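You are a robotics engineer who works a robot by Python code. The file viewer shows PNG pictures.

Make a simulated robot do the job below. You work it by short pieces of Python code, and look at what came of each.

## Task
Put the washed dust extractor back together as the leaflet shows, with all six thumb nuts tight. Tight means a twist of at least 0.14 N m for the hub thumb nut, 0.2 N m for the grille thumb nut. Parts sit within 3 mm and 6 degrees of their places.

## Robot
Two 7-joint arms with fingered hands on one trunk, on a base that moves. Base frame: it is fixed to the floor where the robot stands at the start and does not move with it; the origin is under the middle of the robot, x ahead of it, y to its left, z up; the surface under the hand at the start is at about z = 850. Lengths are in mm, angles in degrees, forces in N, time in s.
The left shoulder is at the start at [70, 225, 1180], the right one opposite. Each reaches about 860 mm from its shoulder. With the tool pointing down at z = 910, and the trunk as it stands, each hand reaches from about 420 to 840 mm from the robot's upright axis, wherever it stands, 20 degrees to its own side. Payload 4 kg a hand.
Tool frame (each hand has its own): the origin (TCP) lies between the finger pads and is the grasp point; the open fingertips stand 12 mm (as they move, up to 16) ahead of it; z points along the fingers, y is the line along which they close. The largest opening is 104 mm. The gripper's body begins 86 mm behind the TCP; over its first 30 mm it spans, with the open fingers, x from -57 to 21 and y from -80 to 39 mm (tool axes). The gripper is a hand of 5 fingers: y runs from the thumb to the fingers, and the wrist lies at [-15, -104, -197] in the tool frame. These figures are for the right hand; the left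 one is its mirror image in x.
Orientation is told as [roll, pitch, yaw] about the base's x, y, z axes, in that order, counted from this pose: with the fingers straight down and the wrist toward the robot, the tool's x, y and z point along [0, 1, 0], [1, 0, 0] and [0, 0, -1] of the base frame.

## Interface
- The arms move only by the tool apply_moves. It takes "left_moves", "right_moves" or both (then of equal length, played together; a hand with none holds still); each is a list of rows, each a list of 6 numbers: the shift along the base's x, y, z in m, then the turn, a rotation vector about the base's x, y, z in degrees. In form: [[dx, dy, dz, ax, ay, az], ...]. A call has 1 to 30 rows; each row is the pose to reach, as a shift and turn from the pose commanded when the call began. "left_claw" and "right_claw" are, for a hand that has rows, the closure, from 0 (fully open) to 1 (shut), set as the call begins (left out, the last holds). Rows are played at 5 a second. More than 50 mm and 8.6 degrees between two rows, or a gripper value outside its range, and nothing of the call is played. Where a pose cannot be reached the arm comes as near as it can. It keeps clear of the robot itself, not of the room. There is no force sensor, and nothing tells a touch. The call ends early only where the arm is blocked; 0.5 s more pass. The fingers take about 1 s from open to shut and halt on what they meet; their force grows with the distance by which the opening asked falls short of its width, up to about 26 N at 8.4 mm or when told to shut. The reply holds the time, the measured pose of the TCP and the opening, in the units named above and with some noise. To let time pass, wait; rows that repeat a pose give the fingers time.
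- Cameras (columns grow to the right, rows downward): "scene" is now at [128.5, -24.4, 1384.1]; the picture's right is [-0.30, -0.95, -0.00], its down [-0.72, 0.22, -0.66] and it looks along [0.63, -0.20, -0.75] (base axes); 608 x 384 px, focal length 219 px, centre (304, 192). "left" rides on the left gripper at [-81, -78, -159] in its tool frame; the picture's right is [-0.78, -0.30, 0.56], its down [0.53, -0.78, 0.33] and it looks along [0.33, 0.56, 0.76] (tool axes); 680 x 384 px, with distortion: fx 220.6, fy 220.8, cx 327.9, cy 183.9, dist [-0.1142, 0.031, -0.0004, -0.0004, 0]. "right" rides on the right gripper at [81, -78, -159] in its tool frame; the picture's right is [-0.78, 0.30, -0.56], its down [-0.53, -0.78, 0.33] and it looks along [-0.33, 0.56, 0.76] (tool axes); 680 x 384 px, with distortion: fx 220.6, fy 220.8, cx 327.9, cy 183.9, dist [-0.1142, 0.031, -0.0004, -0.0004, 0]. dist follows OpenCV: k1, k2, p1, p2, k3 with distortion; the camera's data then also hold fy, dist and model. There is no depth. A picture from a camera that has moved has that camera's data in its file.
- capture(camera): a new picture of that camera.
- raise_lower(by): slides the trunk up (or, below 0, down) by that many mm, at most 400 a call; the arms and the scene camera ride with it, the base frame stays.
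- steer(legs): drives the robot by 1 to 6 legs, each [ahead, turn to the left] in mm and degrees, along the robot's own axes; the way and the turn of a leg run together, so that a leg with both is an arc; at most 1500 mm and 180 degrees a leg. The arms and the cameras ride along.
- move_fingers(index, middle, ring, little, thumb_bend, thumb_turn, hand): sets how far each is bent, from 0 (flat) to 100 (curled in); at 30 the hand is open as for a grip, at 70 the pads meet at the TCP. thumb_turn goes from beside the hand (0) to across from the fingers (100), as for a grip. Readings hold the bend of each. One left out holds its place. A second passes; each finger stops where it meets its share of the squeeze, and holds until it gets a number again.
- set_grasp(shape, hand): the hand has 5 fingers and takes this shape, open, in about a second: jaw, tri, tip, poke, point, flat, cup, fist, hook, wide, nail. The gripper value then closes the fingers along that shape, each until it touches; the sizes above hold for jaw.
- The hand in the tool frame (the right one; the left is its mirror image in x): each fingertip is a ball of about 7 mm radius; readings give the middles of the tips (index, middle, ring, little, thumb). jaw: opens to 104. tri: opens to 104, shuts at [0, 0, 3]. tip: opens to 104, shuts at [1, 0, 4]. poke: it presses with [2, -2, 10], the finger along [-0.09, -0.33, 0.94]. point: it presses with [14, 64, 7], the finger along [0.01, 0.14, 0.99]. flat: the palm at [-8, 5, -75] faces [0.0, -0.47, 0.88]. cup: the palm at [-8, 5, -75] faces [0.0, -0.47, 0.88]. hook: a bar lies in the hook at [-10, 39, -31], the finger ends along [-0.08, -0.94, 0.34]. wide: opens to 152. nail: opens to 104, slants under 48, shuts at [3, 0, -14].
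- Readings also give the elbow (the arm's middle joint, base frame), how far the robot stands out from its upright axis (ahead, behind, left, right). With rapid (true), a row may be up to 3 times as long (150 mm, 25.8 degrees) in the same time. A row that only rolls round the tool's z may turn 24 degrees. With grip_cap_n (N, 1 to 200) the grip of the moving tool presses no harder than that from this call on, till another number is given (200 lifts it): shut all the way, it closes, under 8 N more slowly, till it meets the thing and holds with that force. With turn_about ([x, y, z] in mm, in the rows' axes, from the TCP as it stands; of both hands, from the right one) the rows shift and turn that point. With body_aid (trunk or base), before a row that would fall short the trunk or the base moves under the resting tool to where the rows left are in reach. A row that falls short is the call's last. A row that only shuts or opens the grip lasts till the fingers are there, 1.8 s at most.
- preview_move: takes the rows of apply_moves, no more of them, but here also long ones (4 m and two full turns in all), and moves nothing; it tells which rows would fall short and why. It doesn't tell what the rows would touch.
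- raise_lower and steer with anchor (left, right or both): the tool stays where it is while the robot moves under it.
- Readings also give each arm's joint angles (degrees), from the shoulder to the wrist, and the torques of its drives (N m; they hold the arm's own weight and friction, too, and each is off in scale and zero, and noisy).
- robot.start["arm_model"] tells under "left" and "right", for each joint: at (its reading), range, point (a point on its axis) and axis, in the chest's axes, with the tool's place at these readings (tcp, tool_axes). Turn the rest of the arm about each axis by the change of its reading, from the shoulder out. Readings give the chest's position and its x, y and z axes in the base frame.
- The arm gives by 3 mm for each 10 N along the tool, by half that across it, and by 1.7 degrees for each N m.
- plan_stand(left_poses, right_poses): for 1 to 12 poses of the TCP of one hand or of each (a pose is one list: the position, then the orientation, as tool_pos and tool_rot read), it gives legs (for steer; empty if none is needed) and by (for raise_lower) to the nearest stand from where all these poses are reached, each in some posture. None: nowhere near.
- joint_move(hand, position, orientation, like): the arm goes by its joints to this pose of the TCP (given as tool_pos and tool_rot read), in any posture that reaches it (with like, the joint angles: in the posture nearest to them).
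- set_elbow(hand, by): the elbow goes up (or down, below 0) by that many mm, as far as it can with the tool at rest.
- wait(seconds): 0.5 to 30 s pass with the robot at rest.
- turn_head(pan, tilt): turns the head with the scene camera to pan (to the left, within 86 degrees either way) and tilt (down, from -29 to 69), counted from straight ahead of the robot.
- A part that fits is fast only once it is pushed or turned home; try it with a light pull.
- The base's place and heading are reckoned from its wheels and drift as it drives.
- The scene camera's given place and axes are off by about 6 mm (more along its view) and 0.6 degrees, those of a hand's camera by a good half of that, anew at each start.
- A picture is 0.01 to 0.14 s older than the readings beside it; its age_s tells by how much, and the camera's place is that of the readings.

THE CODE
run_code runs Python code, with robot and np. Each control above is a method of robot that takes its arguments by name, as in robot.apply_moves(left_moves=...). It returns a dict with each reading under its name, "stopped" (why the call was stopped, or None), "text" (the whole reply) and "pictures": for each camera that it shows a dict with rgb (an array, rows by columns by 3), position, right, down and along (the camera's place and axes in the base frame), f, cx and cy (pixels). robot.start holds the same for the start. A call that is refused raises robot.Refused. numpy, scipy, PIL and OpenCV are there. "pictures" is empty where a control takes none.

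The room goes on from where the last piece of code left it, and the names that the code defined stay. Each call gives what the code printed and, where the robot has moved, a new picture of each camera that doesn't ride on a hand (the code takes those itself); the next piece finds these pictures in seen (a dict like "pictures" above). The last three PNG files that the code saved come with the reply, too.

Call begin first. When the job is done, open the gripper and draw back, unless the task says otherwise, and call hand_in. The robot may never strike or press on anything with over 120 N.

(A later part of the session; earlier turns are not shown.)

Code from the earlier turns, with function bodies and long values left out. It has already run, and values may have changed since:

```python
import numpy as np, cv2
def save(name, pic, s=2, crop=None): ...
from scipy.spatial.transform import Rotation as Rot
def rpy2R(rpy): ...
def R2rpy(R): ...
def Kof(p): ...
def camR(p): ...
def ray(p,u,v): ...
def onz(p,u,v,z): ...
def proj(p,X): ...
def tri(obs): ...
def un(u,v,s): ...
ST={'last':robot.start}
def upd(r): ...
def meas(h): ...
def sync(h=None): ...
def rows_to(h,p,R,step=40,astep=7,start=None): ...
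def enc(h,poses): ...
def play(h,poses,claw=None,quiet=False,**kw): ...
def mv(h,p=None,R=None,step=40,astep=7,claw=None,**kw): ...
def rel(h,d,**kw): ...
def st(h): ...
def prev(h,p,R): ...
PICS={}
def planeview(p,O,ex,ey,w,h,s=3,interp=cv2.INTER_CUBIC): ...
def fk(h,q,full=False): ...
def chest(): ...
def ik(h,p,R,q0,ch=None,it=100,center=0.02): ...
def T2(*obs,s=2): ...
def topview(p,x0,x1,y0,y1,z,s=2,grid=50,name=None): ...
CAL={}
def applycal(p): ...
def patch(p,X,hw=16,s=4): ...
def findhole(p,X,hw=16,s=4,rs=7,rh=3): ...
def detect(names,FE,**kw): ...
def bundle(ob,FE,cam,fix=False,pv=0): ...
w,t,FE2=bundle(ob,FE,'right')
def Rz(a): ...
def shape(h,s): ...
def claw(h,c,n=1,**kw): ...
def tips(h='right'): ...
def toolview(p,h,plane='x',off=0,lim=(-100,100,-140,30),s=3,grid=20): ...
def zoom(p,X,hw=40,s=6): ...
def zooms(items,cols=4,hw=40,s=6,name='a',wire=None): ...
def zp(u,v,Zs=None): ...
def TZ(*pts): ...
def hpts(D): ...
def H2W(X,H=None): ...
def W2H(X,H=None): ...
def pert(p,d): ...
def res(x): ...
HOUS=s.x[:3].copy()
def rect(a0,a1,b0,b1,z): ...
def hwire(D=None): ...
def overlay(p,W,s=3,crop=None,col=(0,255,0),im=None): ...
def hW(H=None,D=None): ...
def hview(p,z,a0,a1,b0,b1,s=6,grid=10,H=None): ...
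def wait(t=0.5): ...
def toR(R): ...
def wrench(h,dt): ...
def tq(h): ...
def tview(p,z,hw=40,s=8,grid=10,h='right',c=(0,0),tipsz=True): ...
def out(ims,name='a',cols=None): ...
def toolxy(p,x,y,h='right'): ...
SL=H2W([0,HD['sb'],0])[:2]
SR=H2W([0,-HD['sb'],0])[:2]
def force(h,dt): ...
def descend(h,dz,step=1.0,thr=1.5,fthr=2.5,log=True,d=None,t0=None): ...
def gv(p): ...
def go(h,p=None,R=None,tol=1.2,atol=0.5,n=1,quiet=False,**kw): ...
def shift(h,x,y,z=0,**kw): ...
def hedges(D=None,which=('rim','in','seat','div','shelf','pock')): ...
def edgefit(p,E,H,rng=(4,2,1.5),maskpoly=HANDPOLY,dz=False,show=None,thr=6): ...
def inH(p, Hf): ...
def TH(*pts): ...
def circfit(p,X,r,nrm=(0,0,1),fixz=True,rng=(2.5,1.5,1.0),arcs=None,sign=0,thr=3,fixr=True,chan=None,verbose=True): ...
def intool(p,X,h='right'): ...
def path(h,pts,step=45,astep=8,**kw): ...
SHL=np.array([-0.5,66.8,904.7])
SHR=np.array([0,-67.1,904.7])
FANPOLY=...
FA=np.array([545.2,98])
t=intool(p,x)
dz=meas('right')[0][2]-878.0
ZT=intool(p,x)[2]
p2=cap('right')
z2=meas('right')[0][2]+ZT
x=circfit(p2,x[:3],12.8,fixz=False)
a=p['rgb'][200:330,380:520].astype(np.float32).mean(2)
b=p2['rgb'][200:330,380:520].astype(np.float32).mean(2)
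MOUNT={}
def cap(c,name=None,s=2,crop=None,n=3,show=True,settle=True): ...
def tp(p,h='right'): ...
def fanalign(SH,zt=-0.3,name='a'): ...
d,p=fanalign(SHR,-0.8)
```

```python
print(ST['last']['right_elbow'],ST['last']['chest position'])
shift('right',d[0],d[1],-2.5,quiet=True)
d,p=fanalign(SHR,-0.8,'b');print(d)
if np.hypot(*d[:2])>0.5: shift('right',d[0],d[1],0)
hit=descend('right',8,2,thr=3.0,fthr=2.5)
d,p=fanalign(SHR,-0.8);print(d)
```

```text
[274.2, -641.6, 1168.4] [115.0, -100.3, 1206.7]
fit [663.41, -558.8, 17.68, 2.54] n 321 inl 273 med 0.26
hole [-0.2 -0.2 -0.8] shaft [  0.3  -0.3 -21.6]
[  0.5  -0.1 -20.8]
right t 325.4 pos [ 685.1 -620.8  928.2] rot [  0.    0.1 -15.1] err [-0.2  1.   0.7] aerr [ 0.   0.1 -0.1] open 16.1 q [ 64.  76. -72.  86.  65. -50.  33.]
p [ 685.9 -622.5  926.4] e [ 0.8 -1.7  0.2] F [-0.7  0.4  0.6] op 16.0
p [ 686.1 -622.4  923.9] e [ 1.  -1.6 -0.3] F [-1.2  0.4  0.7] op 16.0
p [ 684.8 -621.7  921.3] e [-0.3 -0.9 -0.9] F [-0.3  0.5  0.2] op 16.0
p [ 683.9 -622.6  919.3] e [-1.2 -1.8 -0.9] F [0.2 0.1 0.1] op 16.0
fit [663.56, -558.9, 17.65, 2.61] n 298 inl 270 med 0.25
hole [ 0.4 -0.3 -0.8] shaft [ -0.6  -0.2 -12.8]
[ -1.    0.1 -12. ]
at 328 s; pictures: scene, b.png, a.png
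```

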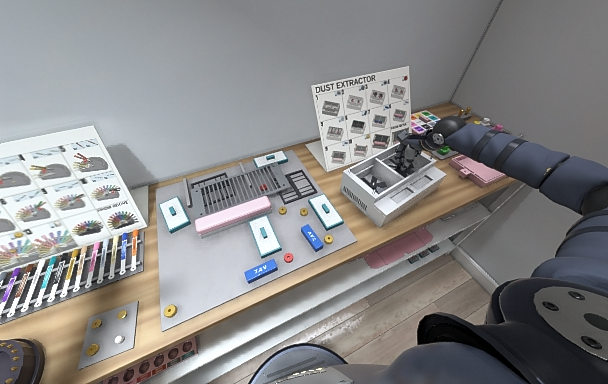

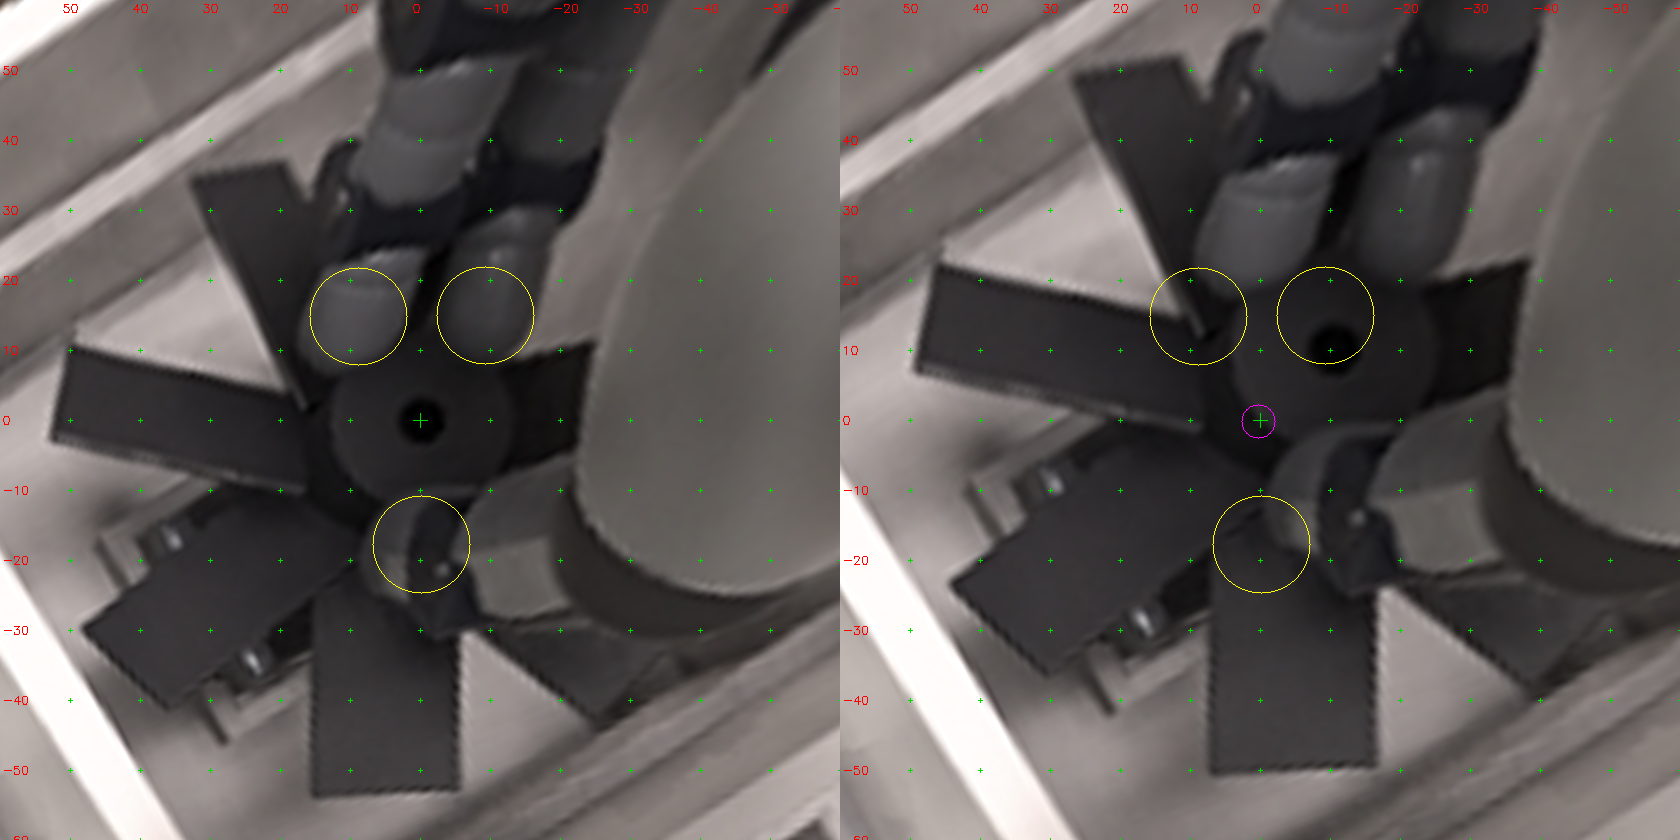

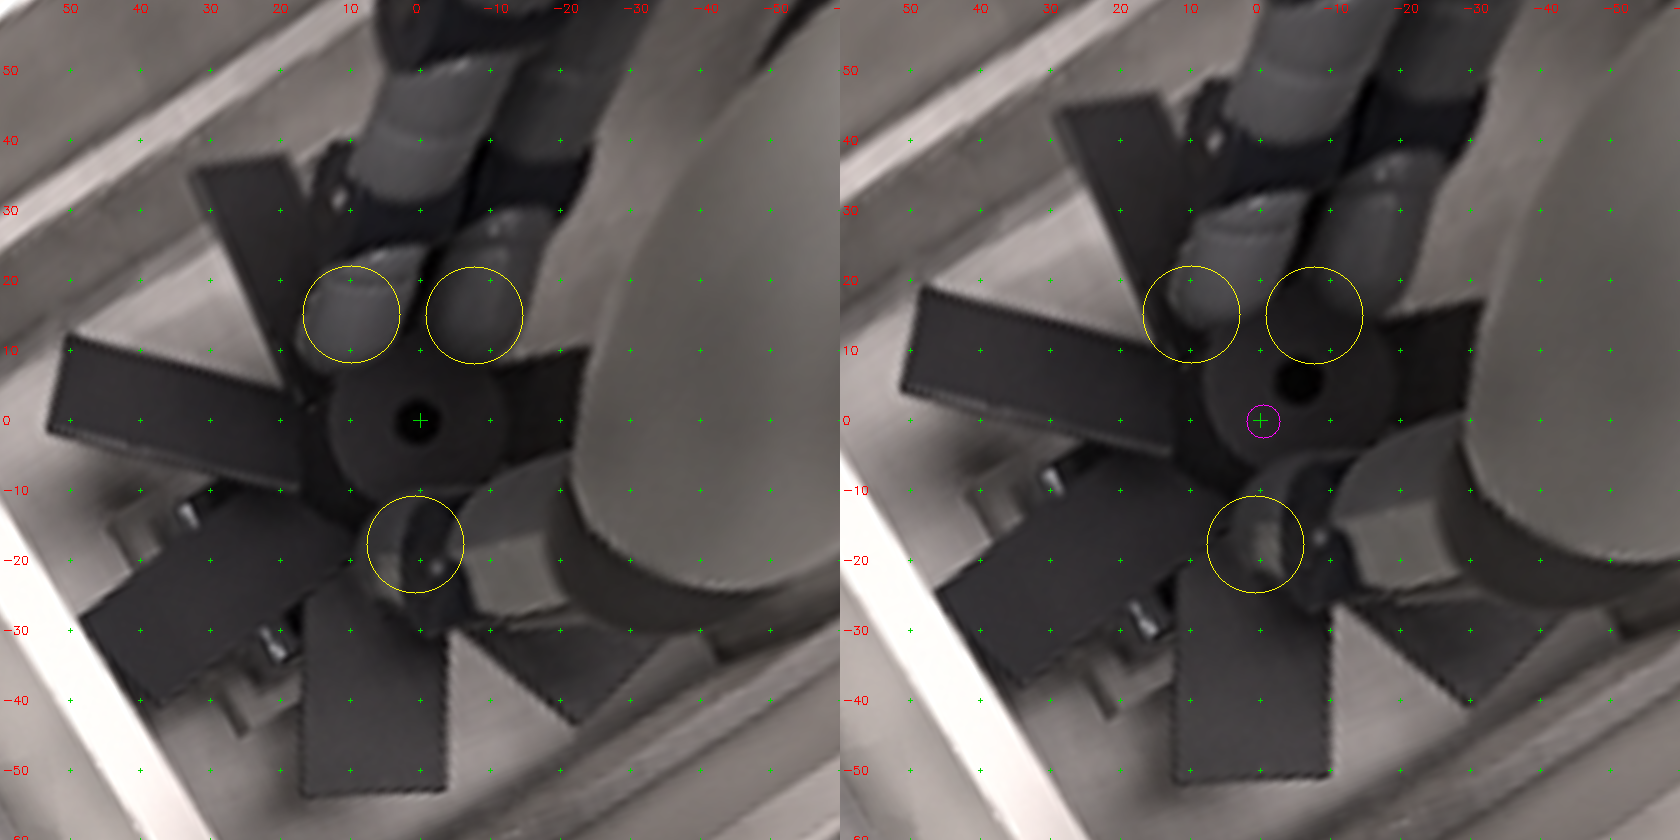

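```python
hit=descend('right',18,3,thr=3.0,fthr=2.5)
if not hit: hit=descend('right',5,1,thr=2.0,fthr=2.0)
p=cap('right');a1=tview(p,896,60,7)
claw('right',0.66,3);tips()
rel('right',[0,0,100],step=20)
for i,(P,a) in enumerate([([640,-640,1000],[0,0,-25]),([715,-620,1000],[0,0,10]),([660,-560,1000],[0,0,-60])]):
    mv('right',P,a,quiet=True);cap('right','k%d'%i,show=False)
HF={n:edgefit(PICS[n],hedges(),HOUS,dz=True) for n in['k0','k1','k2']}
out(a1,'b');zooms([('k%d'%i,[*S,895]) for S in(SL,SR) for i in range(3)],cols=3,hw=35,s=8)
```

```text
p [ 684.9 -621.   916. ] e [ 1.   1.6 -0.3] F [-1.2  0.3  0.9] op 16.0
p [ 684.9 -621.8  914.6] e [1.  0.8 1.3] F [-1.5  0.4  3.2] op 16.0
contact at [ 684.9 -621.8  914.6] F [-1.5  0.4  3.2] e [1.  0.8 1.3]
tri open 33.7 bend [56.0, 56.0, 95.0, 96.0, 57.0, 100.0] tips [[9.0, 25.2, 4.6], [-7.9, 25.5, 4.9], [-25.0, -6.8, -54.8], [-36.6, -8.2, -61.8], [0.2, -25.3, 3.2]]
right t 332.9 pos [ 683.3 -622.5 1014. ] rot [  0.    0.1 -15. ] err [-2.  -0.7  0.5] aerr [0.  0.1 0. ] open 33.7 q [ 70.  77. -66.  88.  69. -62.  28.]
fit [665.04, -557.45, 17.59, 1.58] n 553 inl 432 med 0.26
fit [665.49, -559.42, 17.41, 1.05] n 561 inl 416 med 0.26
fit [664.53, -559.67, 17.63, 0.64] n 413 inl 341 med 0.25
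at 339 s; pictures: scene, b.png, a.png
```

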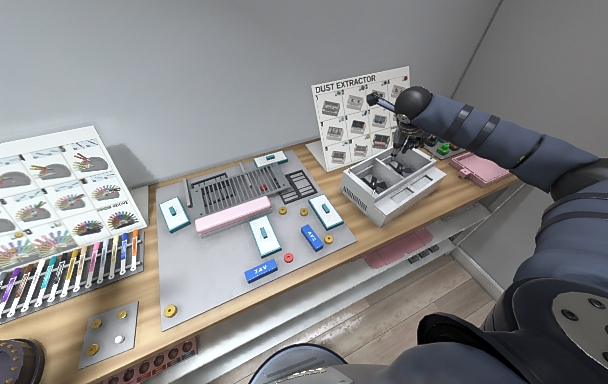

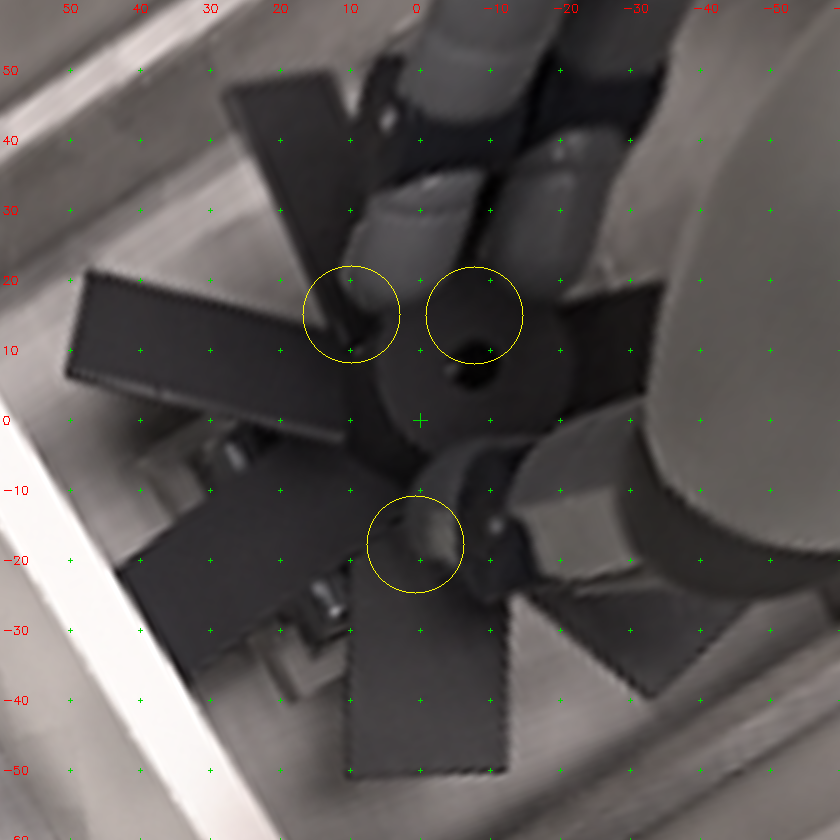

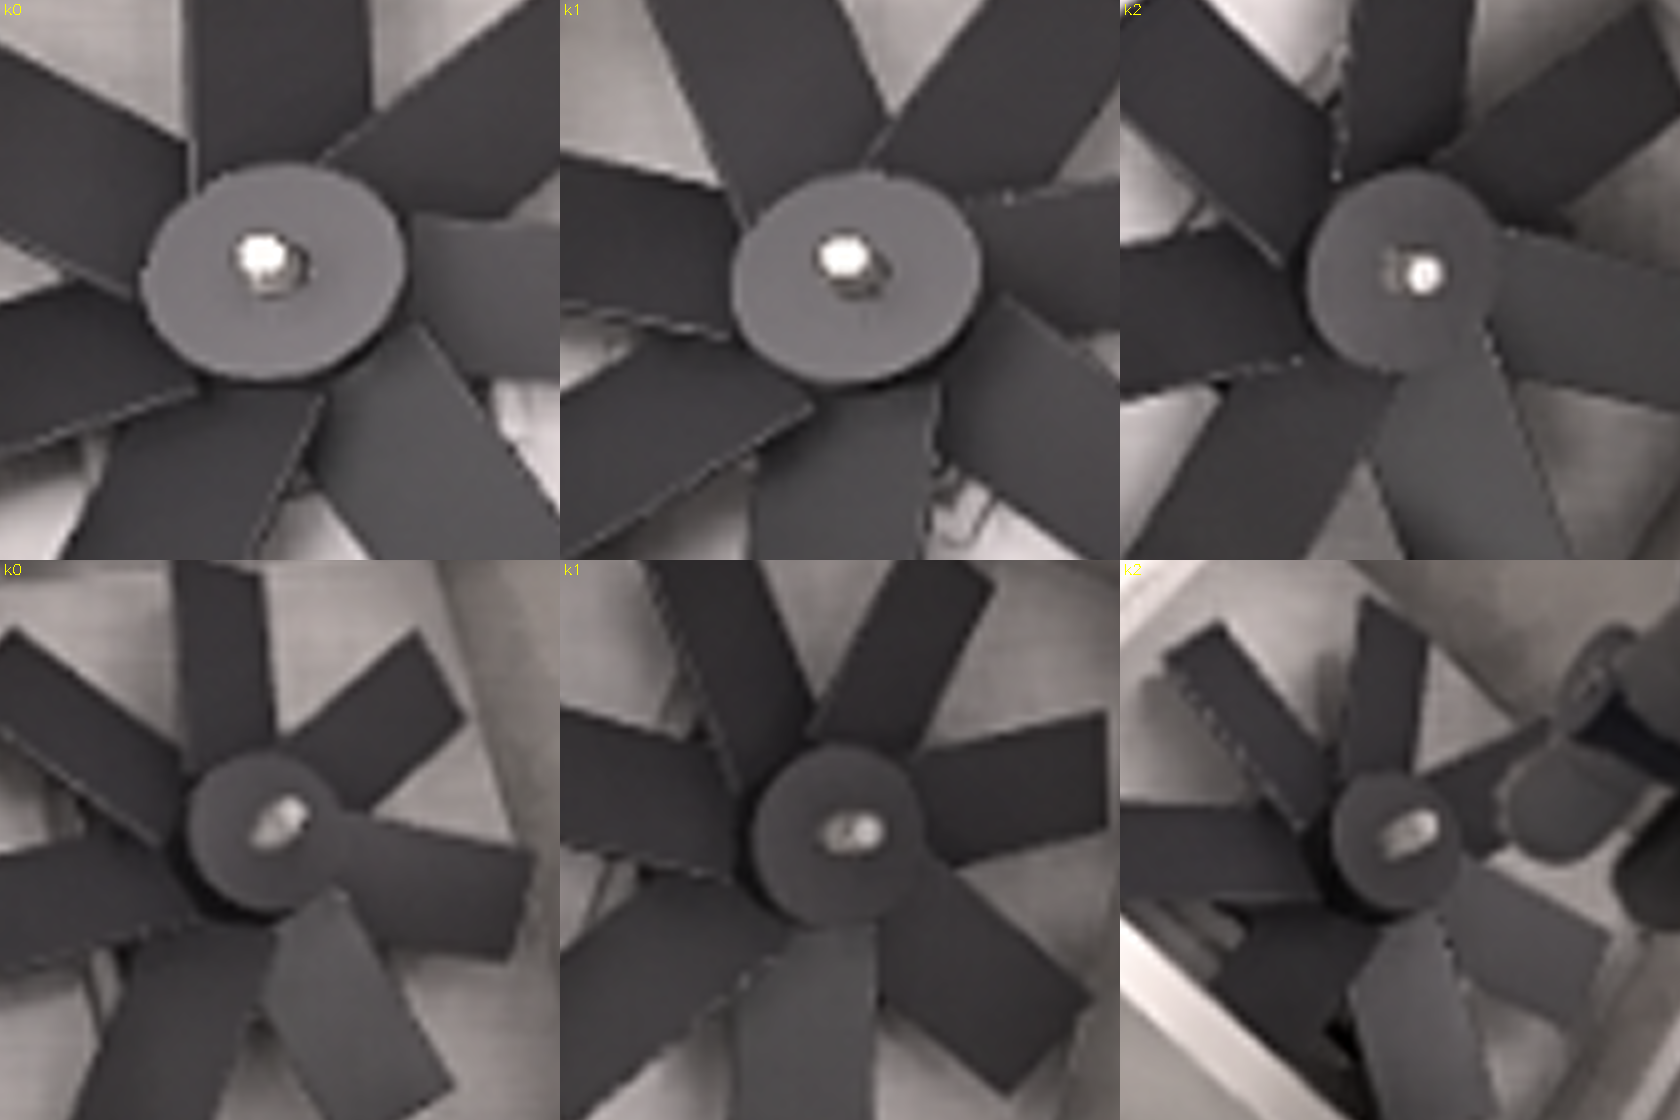

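```python
print('L top',TH((262,255),(846,257),(1424,274))[0]);print('R top',TH((291,815),(869,831),(1423,826))[0])
for S in(SHL,SHR):
    o=[]
    for n in HF:
        q=inH(PICS[n],HF[n]);x=circfit(q,[S[0],S[1],895],12.8,rng=(2,1.2,1));o.append((q,*proj(q,x[:3])[0]))
    print('hub top',tri(o))
zooms([(n,FE2['red']) for n in['c0','c2','c5','c7','f1','f2']]+[(n,FE2['b1']) for n in['c2','c4','c7']]+[(n,FE2['b4']) for n in['c2','c4','f1']],cols=4,hw=22,s=10)
```

```text
L top (array([ -0.2,  65.7, 903.8]), [0.1, 0.1, 0.0])
R top (array([  0.3, -67.8, 902.2]), [0.2, 0.5, 0.3])
circle [-0.51, 65.13, 895.0, 12.8] n 72 med 0.24
circle [-0.41, 65.2, 895.0, 12.8] n 72 med 0.19
circle [0.58, 65.63, 895.0, 12.8] n 67 med 0.14
hub top (array([  0. ,  65.5, 892.7]), [0.1, 0.2, 0.1])
circle [-0.14, -66.32, 895.0, 12.8] n 61 med 0.14
circle [0.01, -66.21, 895.0, 12.8] n 66 med 0.15
circle [0.7, -66.1, 895.0, 12.8] n 65 med 0.13
hub top (array([  0.3, -66.9, 893.4]), [0.1, 0.2, 0.2])
at 339 s; pictures: a.png
```

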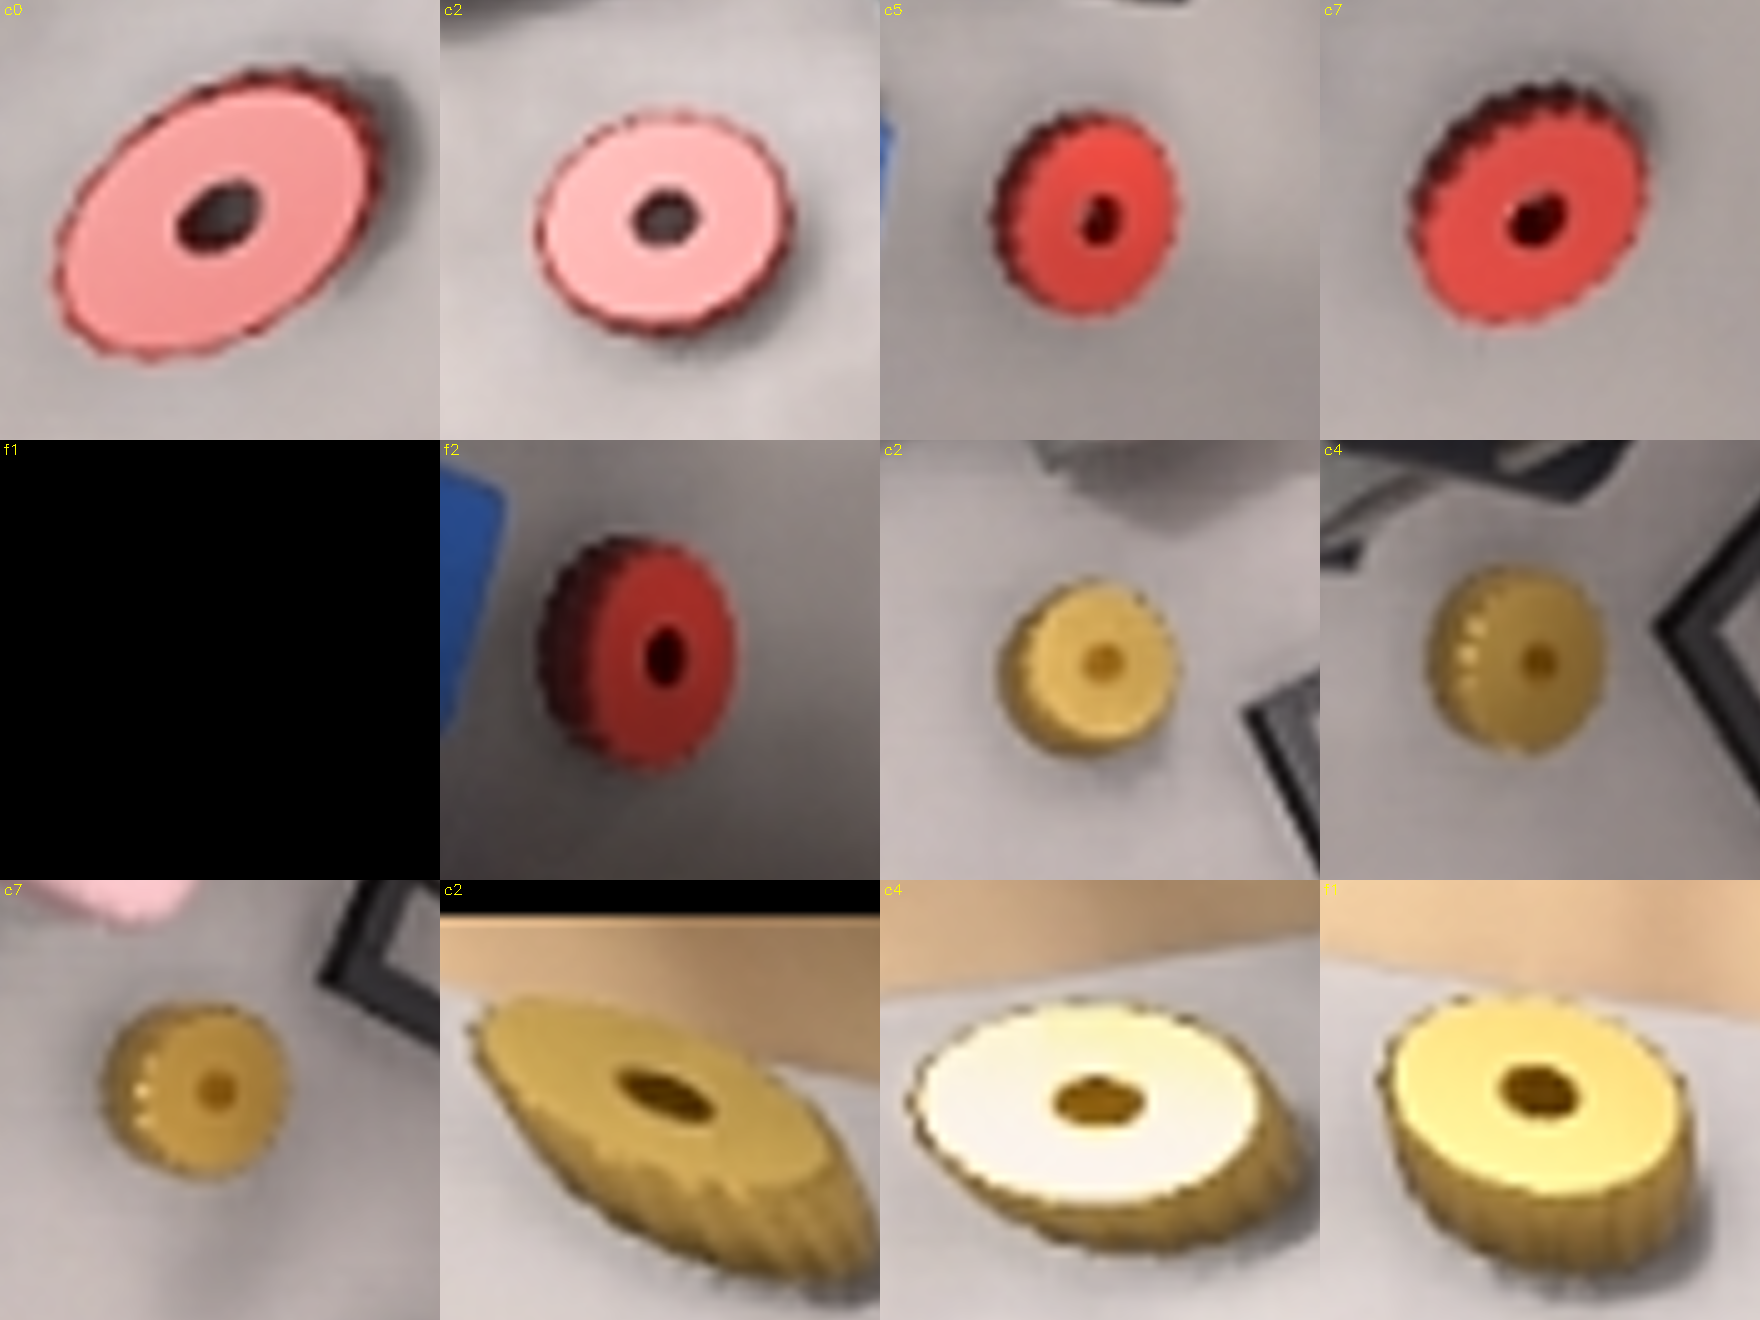

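```python
SHL=np.array([-0.2,66.0,904.0]);SHR=np.array([0.2,-67.2,904.0])
RN=np.array([494.7,-165.6])
path('right',[([620,-450,1020],[0,0,-25]),([*RN,1000],[0,0,-25]),([*RN,920],[0,0,-25])],claw=0.64)
go('right',[*RN,890],[0,0,-25],step=15);tips();print(ST['last']['right_elbow'])
redch=lambda g:g[...,0]-(g[...,1]+g[...,2])/2
p=cap('right');x=circfit(p,[*toolxy(p,0,0),868.5],3.2,sign=1,rng=(4,2,1),fixr=False);print(intool(p,x))
x2=circfit(p,x[:3],12.5,rng=(2,1),fixr=False);print(intool(p,x2))
out(tview(p,868.5,50,8))
for S in(SHL,SHR):
    q0=np.array(ST['last']['right_joint angles'])
    for yaw in range(-130,100,20):
        q,e,a=ik('right',[*H2W(S)[:2],903],[0,0,yaw],[70,60,-70,90,60,-70,40],it=40);print(yaw,q.round(0),round(e,1),round(a,1))
```

```text
right t 342.9 pos [ 494.9 -163.6  921. ] rot [  0.4   0.  -24.9] err [0.2 2.  1. ] aerr [ 0.4 -0.2  0.1] open 34.4 q [  94.   17. -113.  132.   55. -101.  143.]
right t 344.1 pos [ 494.8 -165.1  889.7] rot [  0.4   0.  -24.9] err [ 0.1  0.5 -0.3] aerr [ 0.4 -0.2  0.1] open 34.4 q [  90.   16. -117.  130.   49.  -99.  144.]
tri open 34.4 bend [56.0, 56.0, 95.0, 96.0, 57.0, 100.0] tips [[9.0, 25.2, 4.6], [-7.9, 25.5, 4.9], [-25.0, -6.8, -54.8], [-36.6, -8.2, -61.8], [0.2, -27.5, 2.7]]
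[505.9, -403.7, 1204.1]
circle [494.34, -166.37, 868.5, 3.24] n 72 med 0.13
[ -0.6   0.2 -21.9]
circle [494.01, -165.38, 868.5, 12.42] n 59 med 0.23
[  0.2  -0.5 -21.9]
-130 [  81.   44.  -96.   74.   75. -112.  160.] 0.0 0.0
-110 [  78.   48.  -91.   85.   62. -110.  145.] 0.0 0.0
-90 [  73.   53.  -86.   95.   51. -106.  130.] 0.0 0.0
-70 [ 67.  59. -80. 102.  42. -98. 113.] 0.0 0.0
-50 [ 61.  65. -74. 108.  38. -86.  95.] 0.0 0.0
-30 [ 57.  70. -71. 110.  40. -71.  77.] 0.0 0.0
-10 [ 55.  75. -69. 108.  48. -55.  54.] 0.0 0.0
10 [ 54.  77. -68. 103.  66. -44.  22.] 0.0 0.0
30 [ 54.  76. -66.  96.  90. -44. -16.] 0.0 0.0
50 [ 52.  71. -61.  86. 106. -55. -48.] 0.0 0.0
70 [ 54.  65. -58.  76. 111. -70. -70.] 0.0 0.0
90 [ 60.  58. -61.  65. 112. -85. -90.] 0.0 0.0
-130 [  74.   42.  -78.   46.   54. -108.  131.] 0.0 0.0
-110 [  72.   49.  -79.   62.   49. -102.  121.] 0.0 0.0
-90 [ 68.  56. -76.  74.  44. -94. 108.] 0.0 0.0
-70 [ 64.  62. -72.  82.  42. -84.  93.] 0.0 0.0
-50 [ 60.  68. -69.  87.  43. -70.  76.] 0.0 0.0
-30 [ 57.  72. -67.  87.  51. -56.  55.] 0.0 0.0
-10 [ 56.  74. -66.  83.  68. -45.  24.] 0.0 0.0
10 [ 55.  73. -63.  75.  91. -44. -14.] 0.0 0.0
30 [ 53.  68. -56.  64. 105. -56. -48.] 0.0 0.0
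50 [ 58.  60. -52.  48. 108. -73. -73.] 0.0 0.0
70 [  69.   48.  -55.   23.  104.  -91. -100.] 0.0 0.0
90 [  78.   38.  -60.    2.   96. -103. -126.] 22.5 0.7
at 345 s; pictures: scene, a.png
```

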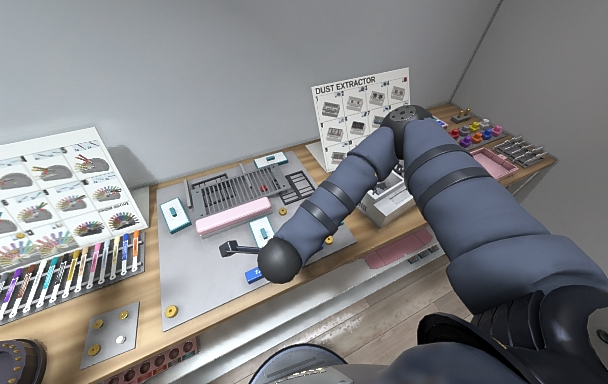

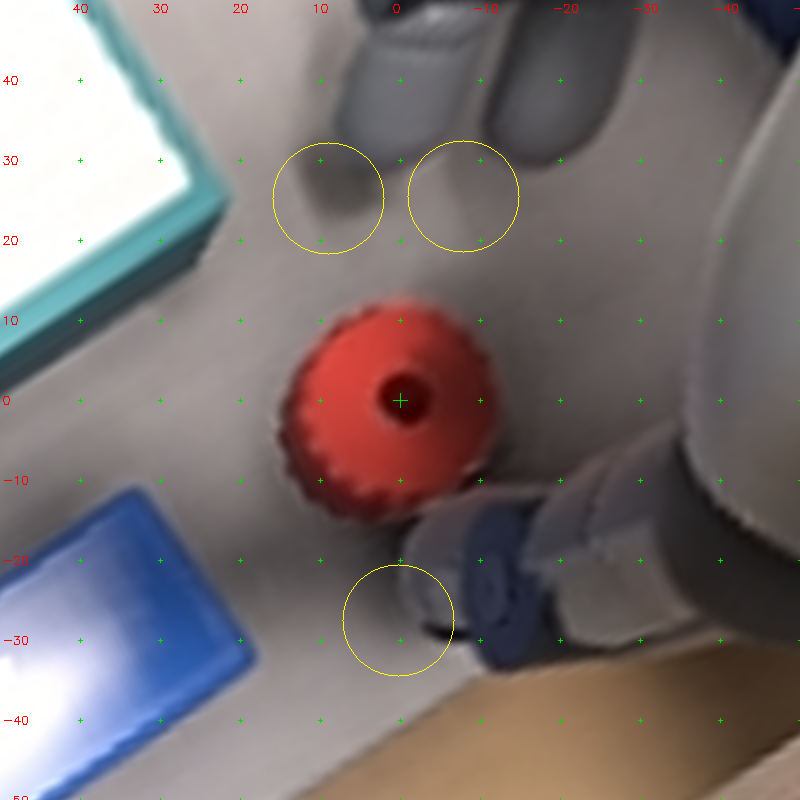

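```python
shift('right',-0.4,0.2,-13,step=7,quiet=True)
hit=descend('right',8,1,thr=1.8,fthr=1.8);st('right')
p0=cap('right')
claw('right',1.0,3,grip_cap_n=4);tips()
p=cap('right');zb=tp(p)[2]
x=circfit(p,[*toolxy(p,0,0),868.3],3.2,sign=1,rng=(3,2,1));print(intool(p,x));ZT=intool(p,x)[2]
rel('right',[0,0,24],step=6);tips()
p2=cap('right');z2=tp(p2)[2]+ZT
x=circfit(p2,[*toolxy(p2,0,0),z2],3.2,sign=1,rng=(3,2,1));print(intool(p2,x))
out([tview(p0,868.3,30,10),tview(p,868.3,30,10),tview(p2,z2,30,10)])
```

```text
p [ 493.4 -165.   876.2] e [-1.7  0.3  0.1] F [ 0.2  0.2 -1.1] op 34.4
p [ 493.2 -164.5  874.9] e [-1.9  0.8 -0.2] F [ 0.4 -0.1 -0.8] op 34.4
p [ 493.1 -165.6  874.5] e [-2.  -0.3  0.4] F [ 0.1 -0.2 -0.4] op 34.4
p [ 493.5 -166.3  874.2] e [-1.6 -1.   1.1] F [ 0.2  0.6 -1.3] op 34.4
p [ 495.  -165.   872.6] e [-0.1  0.3  0.5] F [ 0.2  0.1 -0.3] op 34.4
p [ 494.8 -165.1  872.4] e [-0.3  0.2  1.3] F [ 0.2  0.  -0.1] op 34.4
p [ 494.3 -167.9  869.8] e [-0.8 -2.6 -0.3] F [ 0.9  0.9 -0.4] op 34.7
p [ 494.1 -167.9  869.5] e [-1.  -2.6  0.4] F [0.5 0.1 3. ] op 37.5
contact at [ 494.1 -167.9  869.5] F [0.5 0.1 3. ] e [-1.  -2.6  0.4]
right t 349.3 pos [ 494.1 -167.9  869.5] rot [  0.4   0.  -24.9] err [-0.6 -1.9  0.5] aerr [ 0.4 -0.2  0.1] open 37.5 q [  87.   16. -119.  128.   46.  -98.  144.]
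tri open 19.1 bend [62.0, 63.0, 95.0, 96.0, 62.0, 100.0] tips [[8.8, 17.2, 4.5], [-9.0, 16.5, 4.4], [-25.0, -6.8, -54.8], [-36.6, -8.2, -61.8], [-0.3, -19.1, 2.8]]
circle [493.72, -166.79, 868.3, 3.2] n 72 med 0.12
[-1.1  0.3 -2.3]
right t 352.7 pos [ 494.3 -165.7  892.8] rot [  0.4   0.  -24.9] err [-0.4  0.3 -0.2] aerr [ 0.4 -0.2  0.1] open 15.4 q [  90.   16. -117.  130.   50.  -99.  144.]
tri open 15.4 bend [64.0, 64.0, 99.0, 100.0, 63.0, 100.0] tips [[8.9, 13.8, 4.1], [-7.9, 14.9, 4.2], [-25.1, -5.8, -60.7], [-36.0, -6.8, -67.3], [-0.3, -19.1, 2.8]]
circle [495.01, -167.03, 890.77, 3.2] n 67 med 0.12
[-1.1  0.4 -2.3]
at 353 s; pictures: scene, a.png
```

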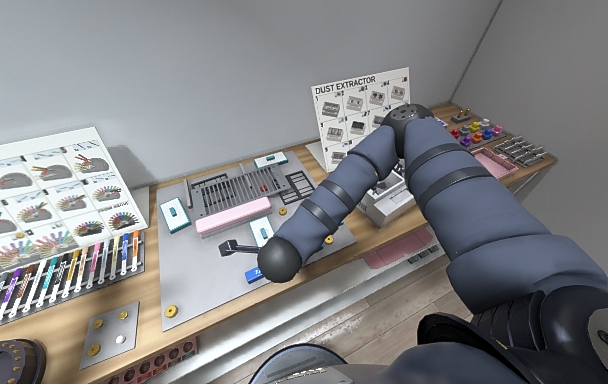

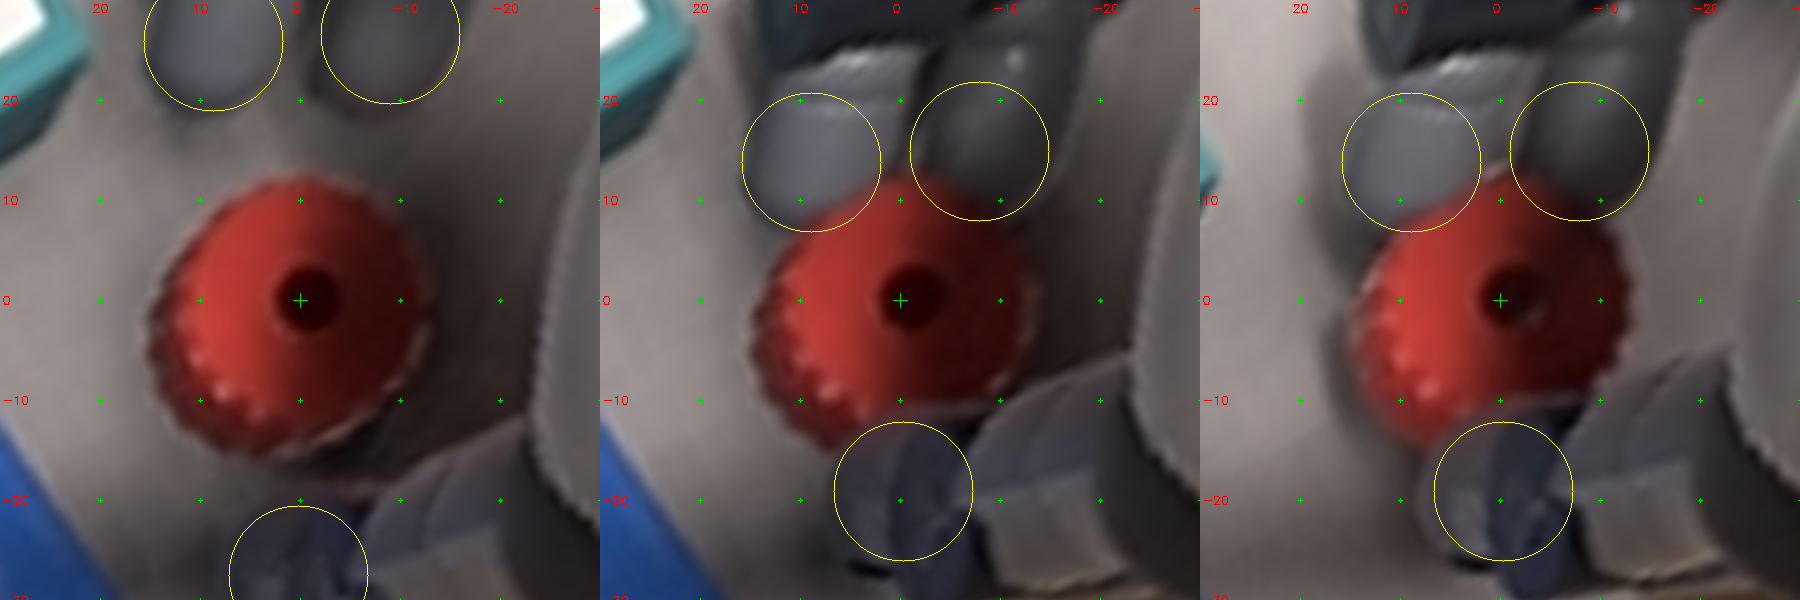

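```python
NUTPOLY=np.array([(296,275),(290,240),(300,200),(315,175),(330,150),(385,135),(470,165),(560,215),(680,240),(680,384),(450,384),(430,320),(350,290)])
def nutalign(SH,zt,name='a',E=None,hw=30,s=12,c0=(-0.5,0.3)):
    p=cap('right');P=tp(p)
    Hf=edgefit(p,E or hedges(),HOUS,dz=True,maskpoly=NUTPOLY)
    x=circfit(p,[*toolxy(p,*c0),P[2]+zt],3.2,rng=(3,2,1),sign=1,verbose=False)
    S=H2W(SH,Hf)+[0,0,Hf[3]]
    print('hole',intool(p,x),'shaft',intool(p,S))
    im=tview(p,P[2]+zt,hw,s);t=intool(p,x);cv2.circle(im,(int((hw-t[0])*s),int((hw-t[1])*s)),int(3.2*s),(0,255,255),1)
    im2=tview(p,S[2],hw,s);t=intool(p,S);cv2.circle(im2,(int((hw-t[0])*s),int((hw-t[1])*s)),int(2.5*s),(255,0,255),1)
    out([im,im2],name);p['Hf']=Hf;return intool(p,S)-intool(p,x),p
path('right',[([*RN,1005],[0,0,-25]),([*H2W(SHL)[:2],1005],[0,0,45]),([*H2W(SHL)[:2],955],[0,0,45])]);tips()
d,p=nutalign(SHL,ZT);print(d);save('b.png',p,2)
```

```text
right t 356.5 pos [ 643.3 -496.7  957.6] rot [ 0.3  0.  44.8] err [-1.  -0.   2.6] aerr [ 0.2  0.2 -0.2] open 14.2 q [  98.   76. -110.   92.  116.  -47.  -42.]
tri open 14.2 bend [64.0, 63.0, 99.0, 100.0, 64.0, 100.0] tips [[8.9, 13.8, 4.1], [-9.0, 15.4, 5.4], [-25.1, -5.8, -60.7], [-36.0, -6.8, -67.3], [0.5, -17.6, 4.1]]
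fit [666.09, -559.09, 17.44, 1.52] n 409 inl 344 med 0.25
hole [-1.   0.3 -2.3] shaft [ -1.7   2.6 -51.7]
[ -0.7   2.3 -49.4]
at 357 s; pictures: scene, a.png, b.png
```

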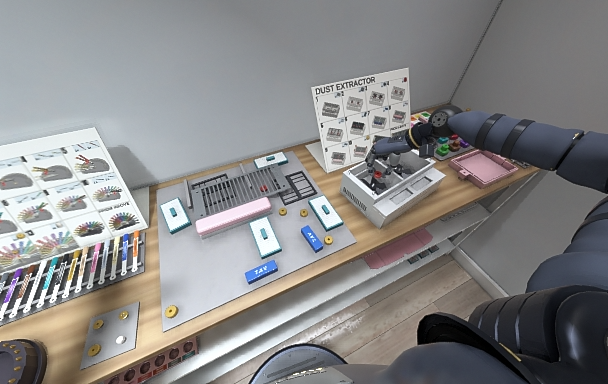

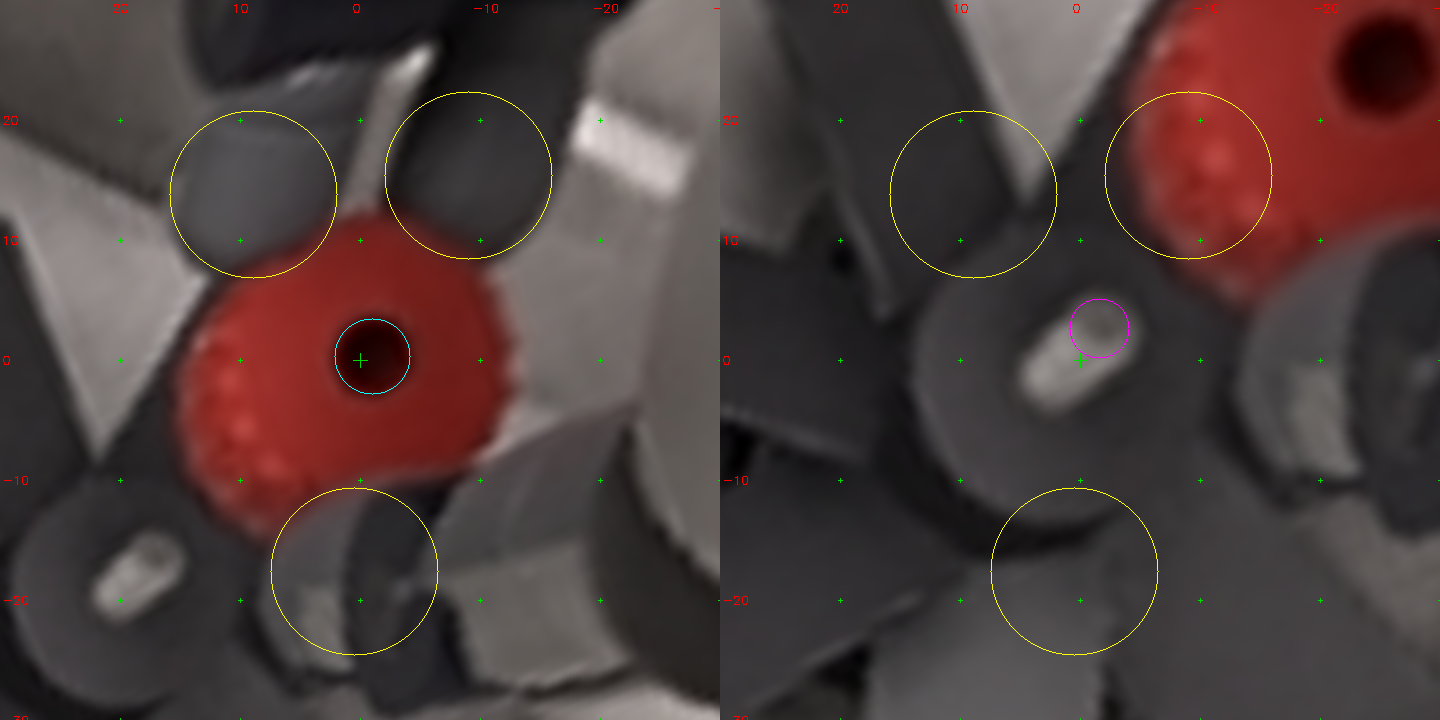

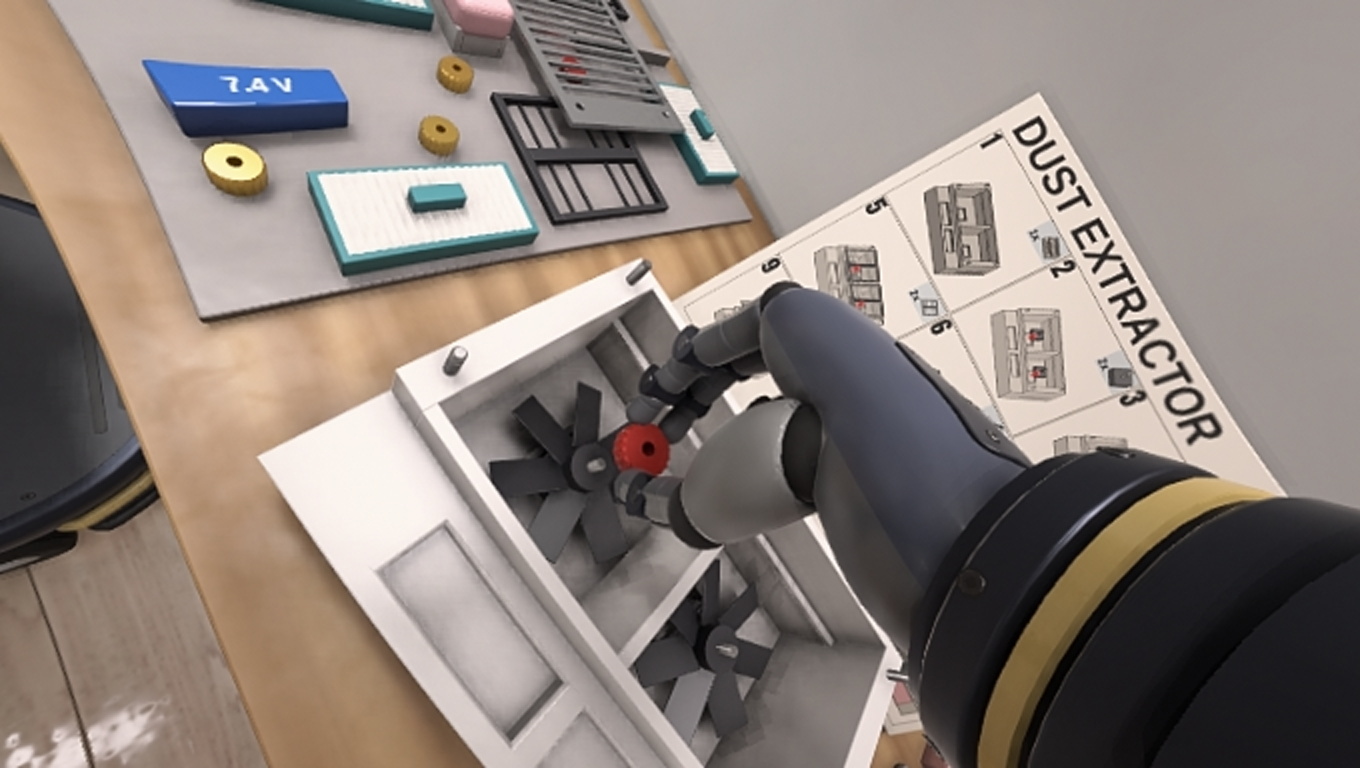

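```python
shift('right',d[0],d[1],-35,step=12,quiet=True)
d,p=nutalign(SHL,ZT,'b');print(d)
shift('right',d[0],d[1],d[2]+11,quiet=True)
d,p=nutalign(SHL,ZT);print(d);st('right')
```

```text
fit [665.41, -559.22, 17.48, 0.03] n 325 inl 267 med 0.23
hole [-1.   0.3 -2.3] shaft [ -0.3   0.8 -15. ]
[  0.7   0.6 -12.6]
fit [665.82, -559.56, 17.44, 3.13] n 291 inl 278 med 0.24
hole [-1.   0.3 -2.3] shaft [ -0.8  -0.9 -12.1]
[ 0.3 -1.2 -9.8]
right t 359.4 pos [ 645.8 -494.4  919.2] rot [ 0.2  0.  44.8] err [-0.4  0.2  0.8] aerr [ 0.1  0.1 -0.2] open 14.1 q [  93.   74. -111.   90.  118.  -42.  -45.]
at 359 s; pictures: scene, b.png, a.png
```

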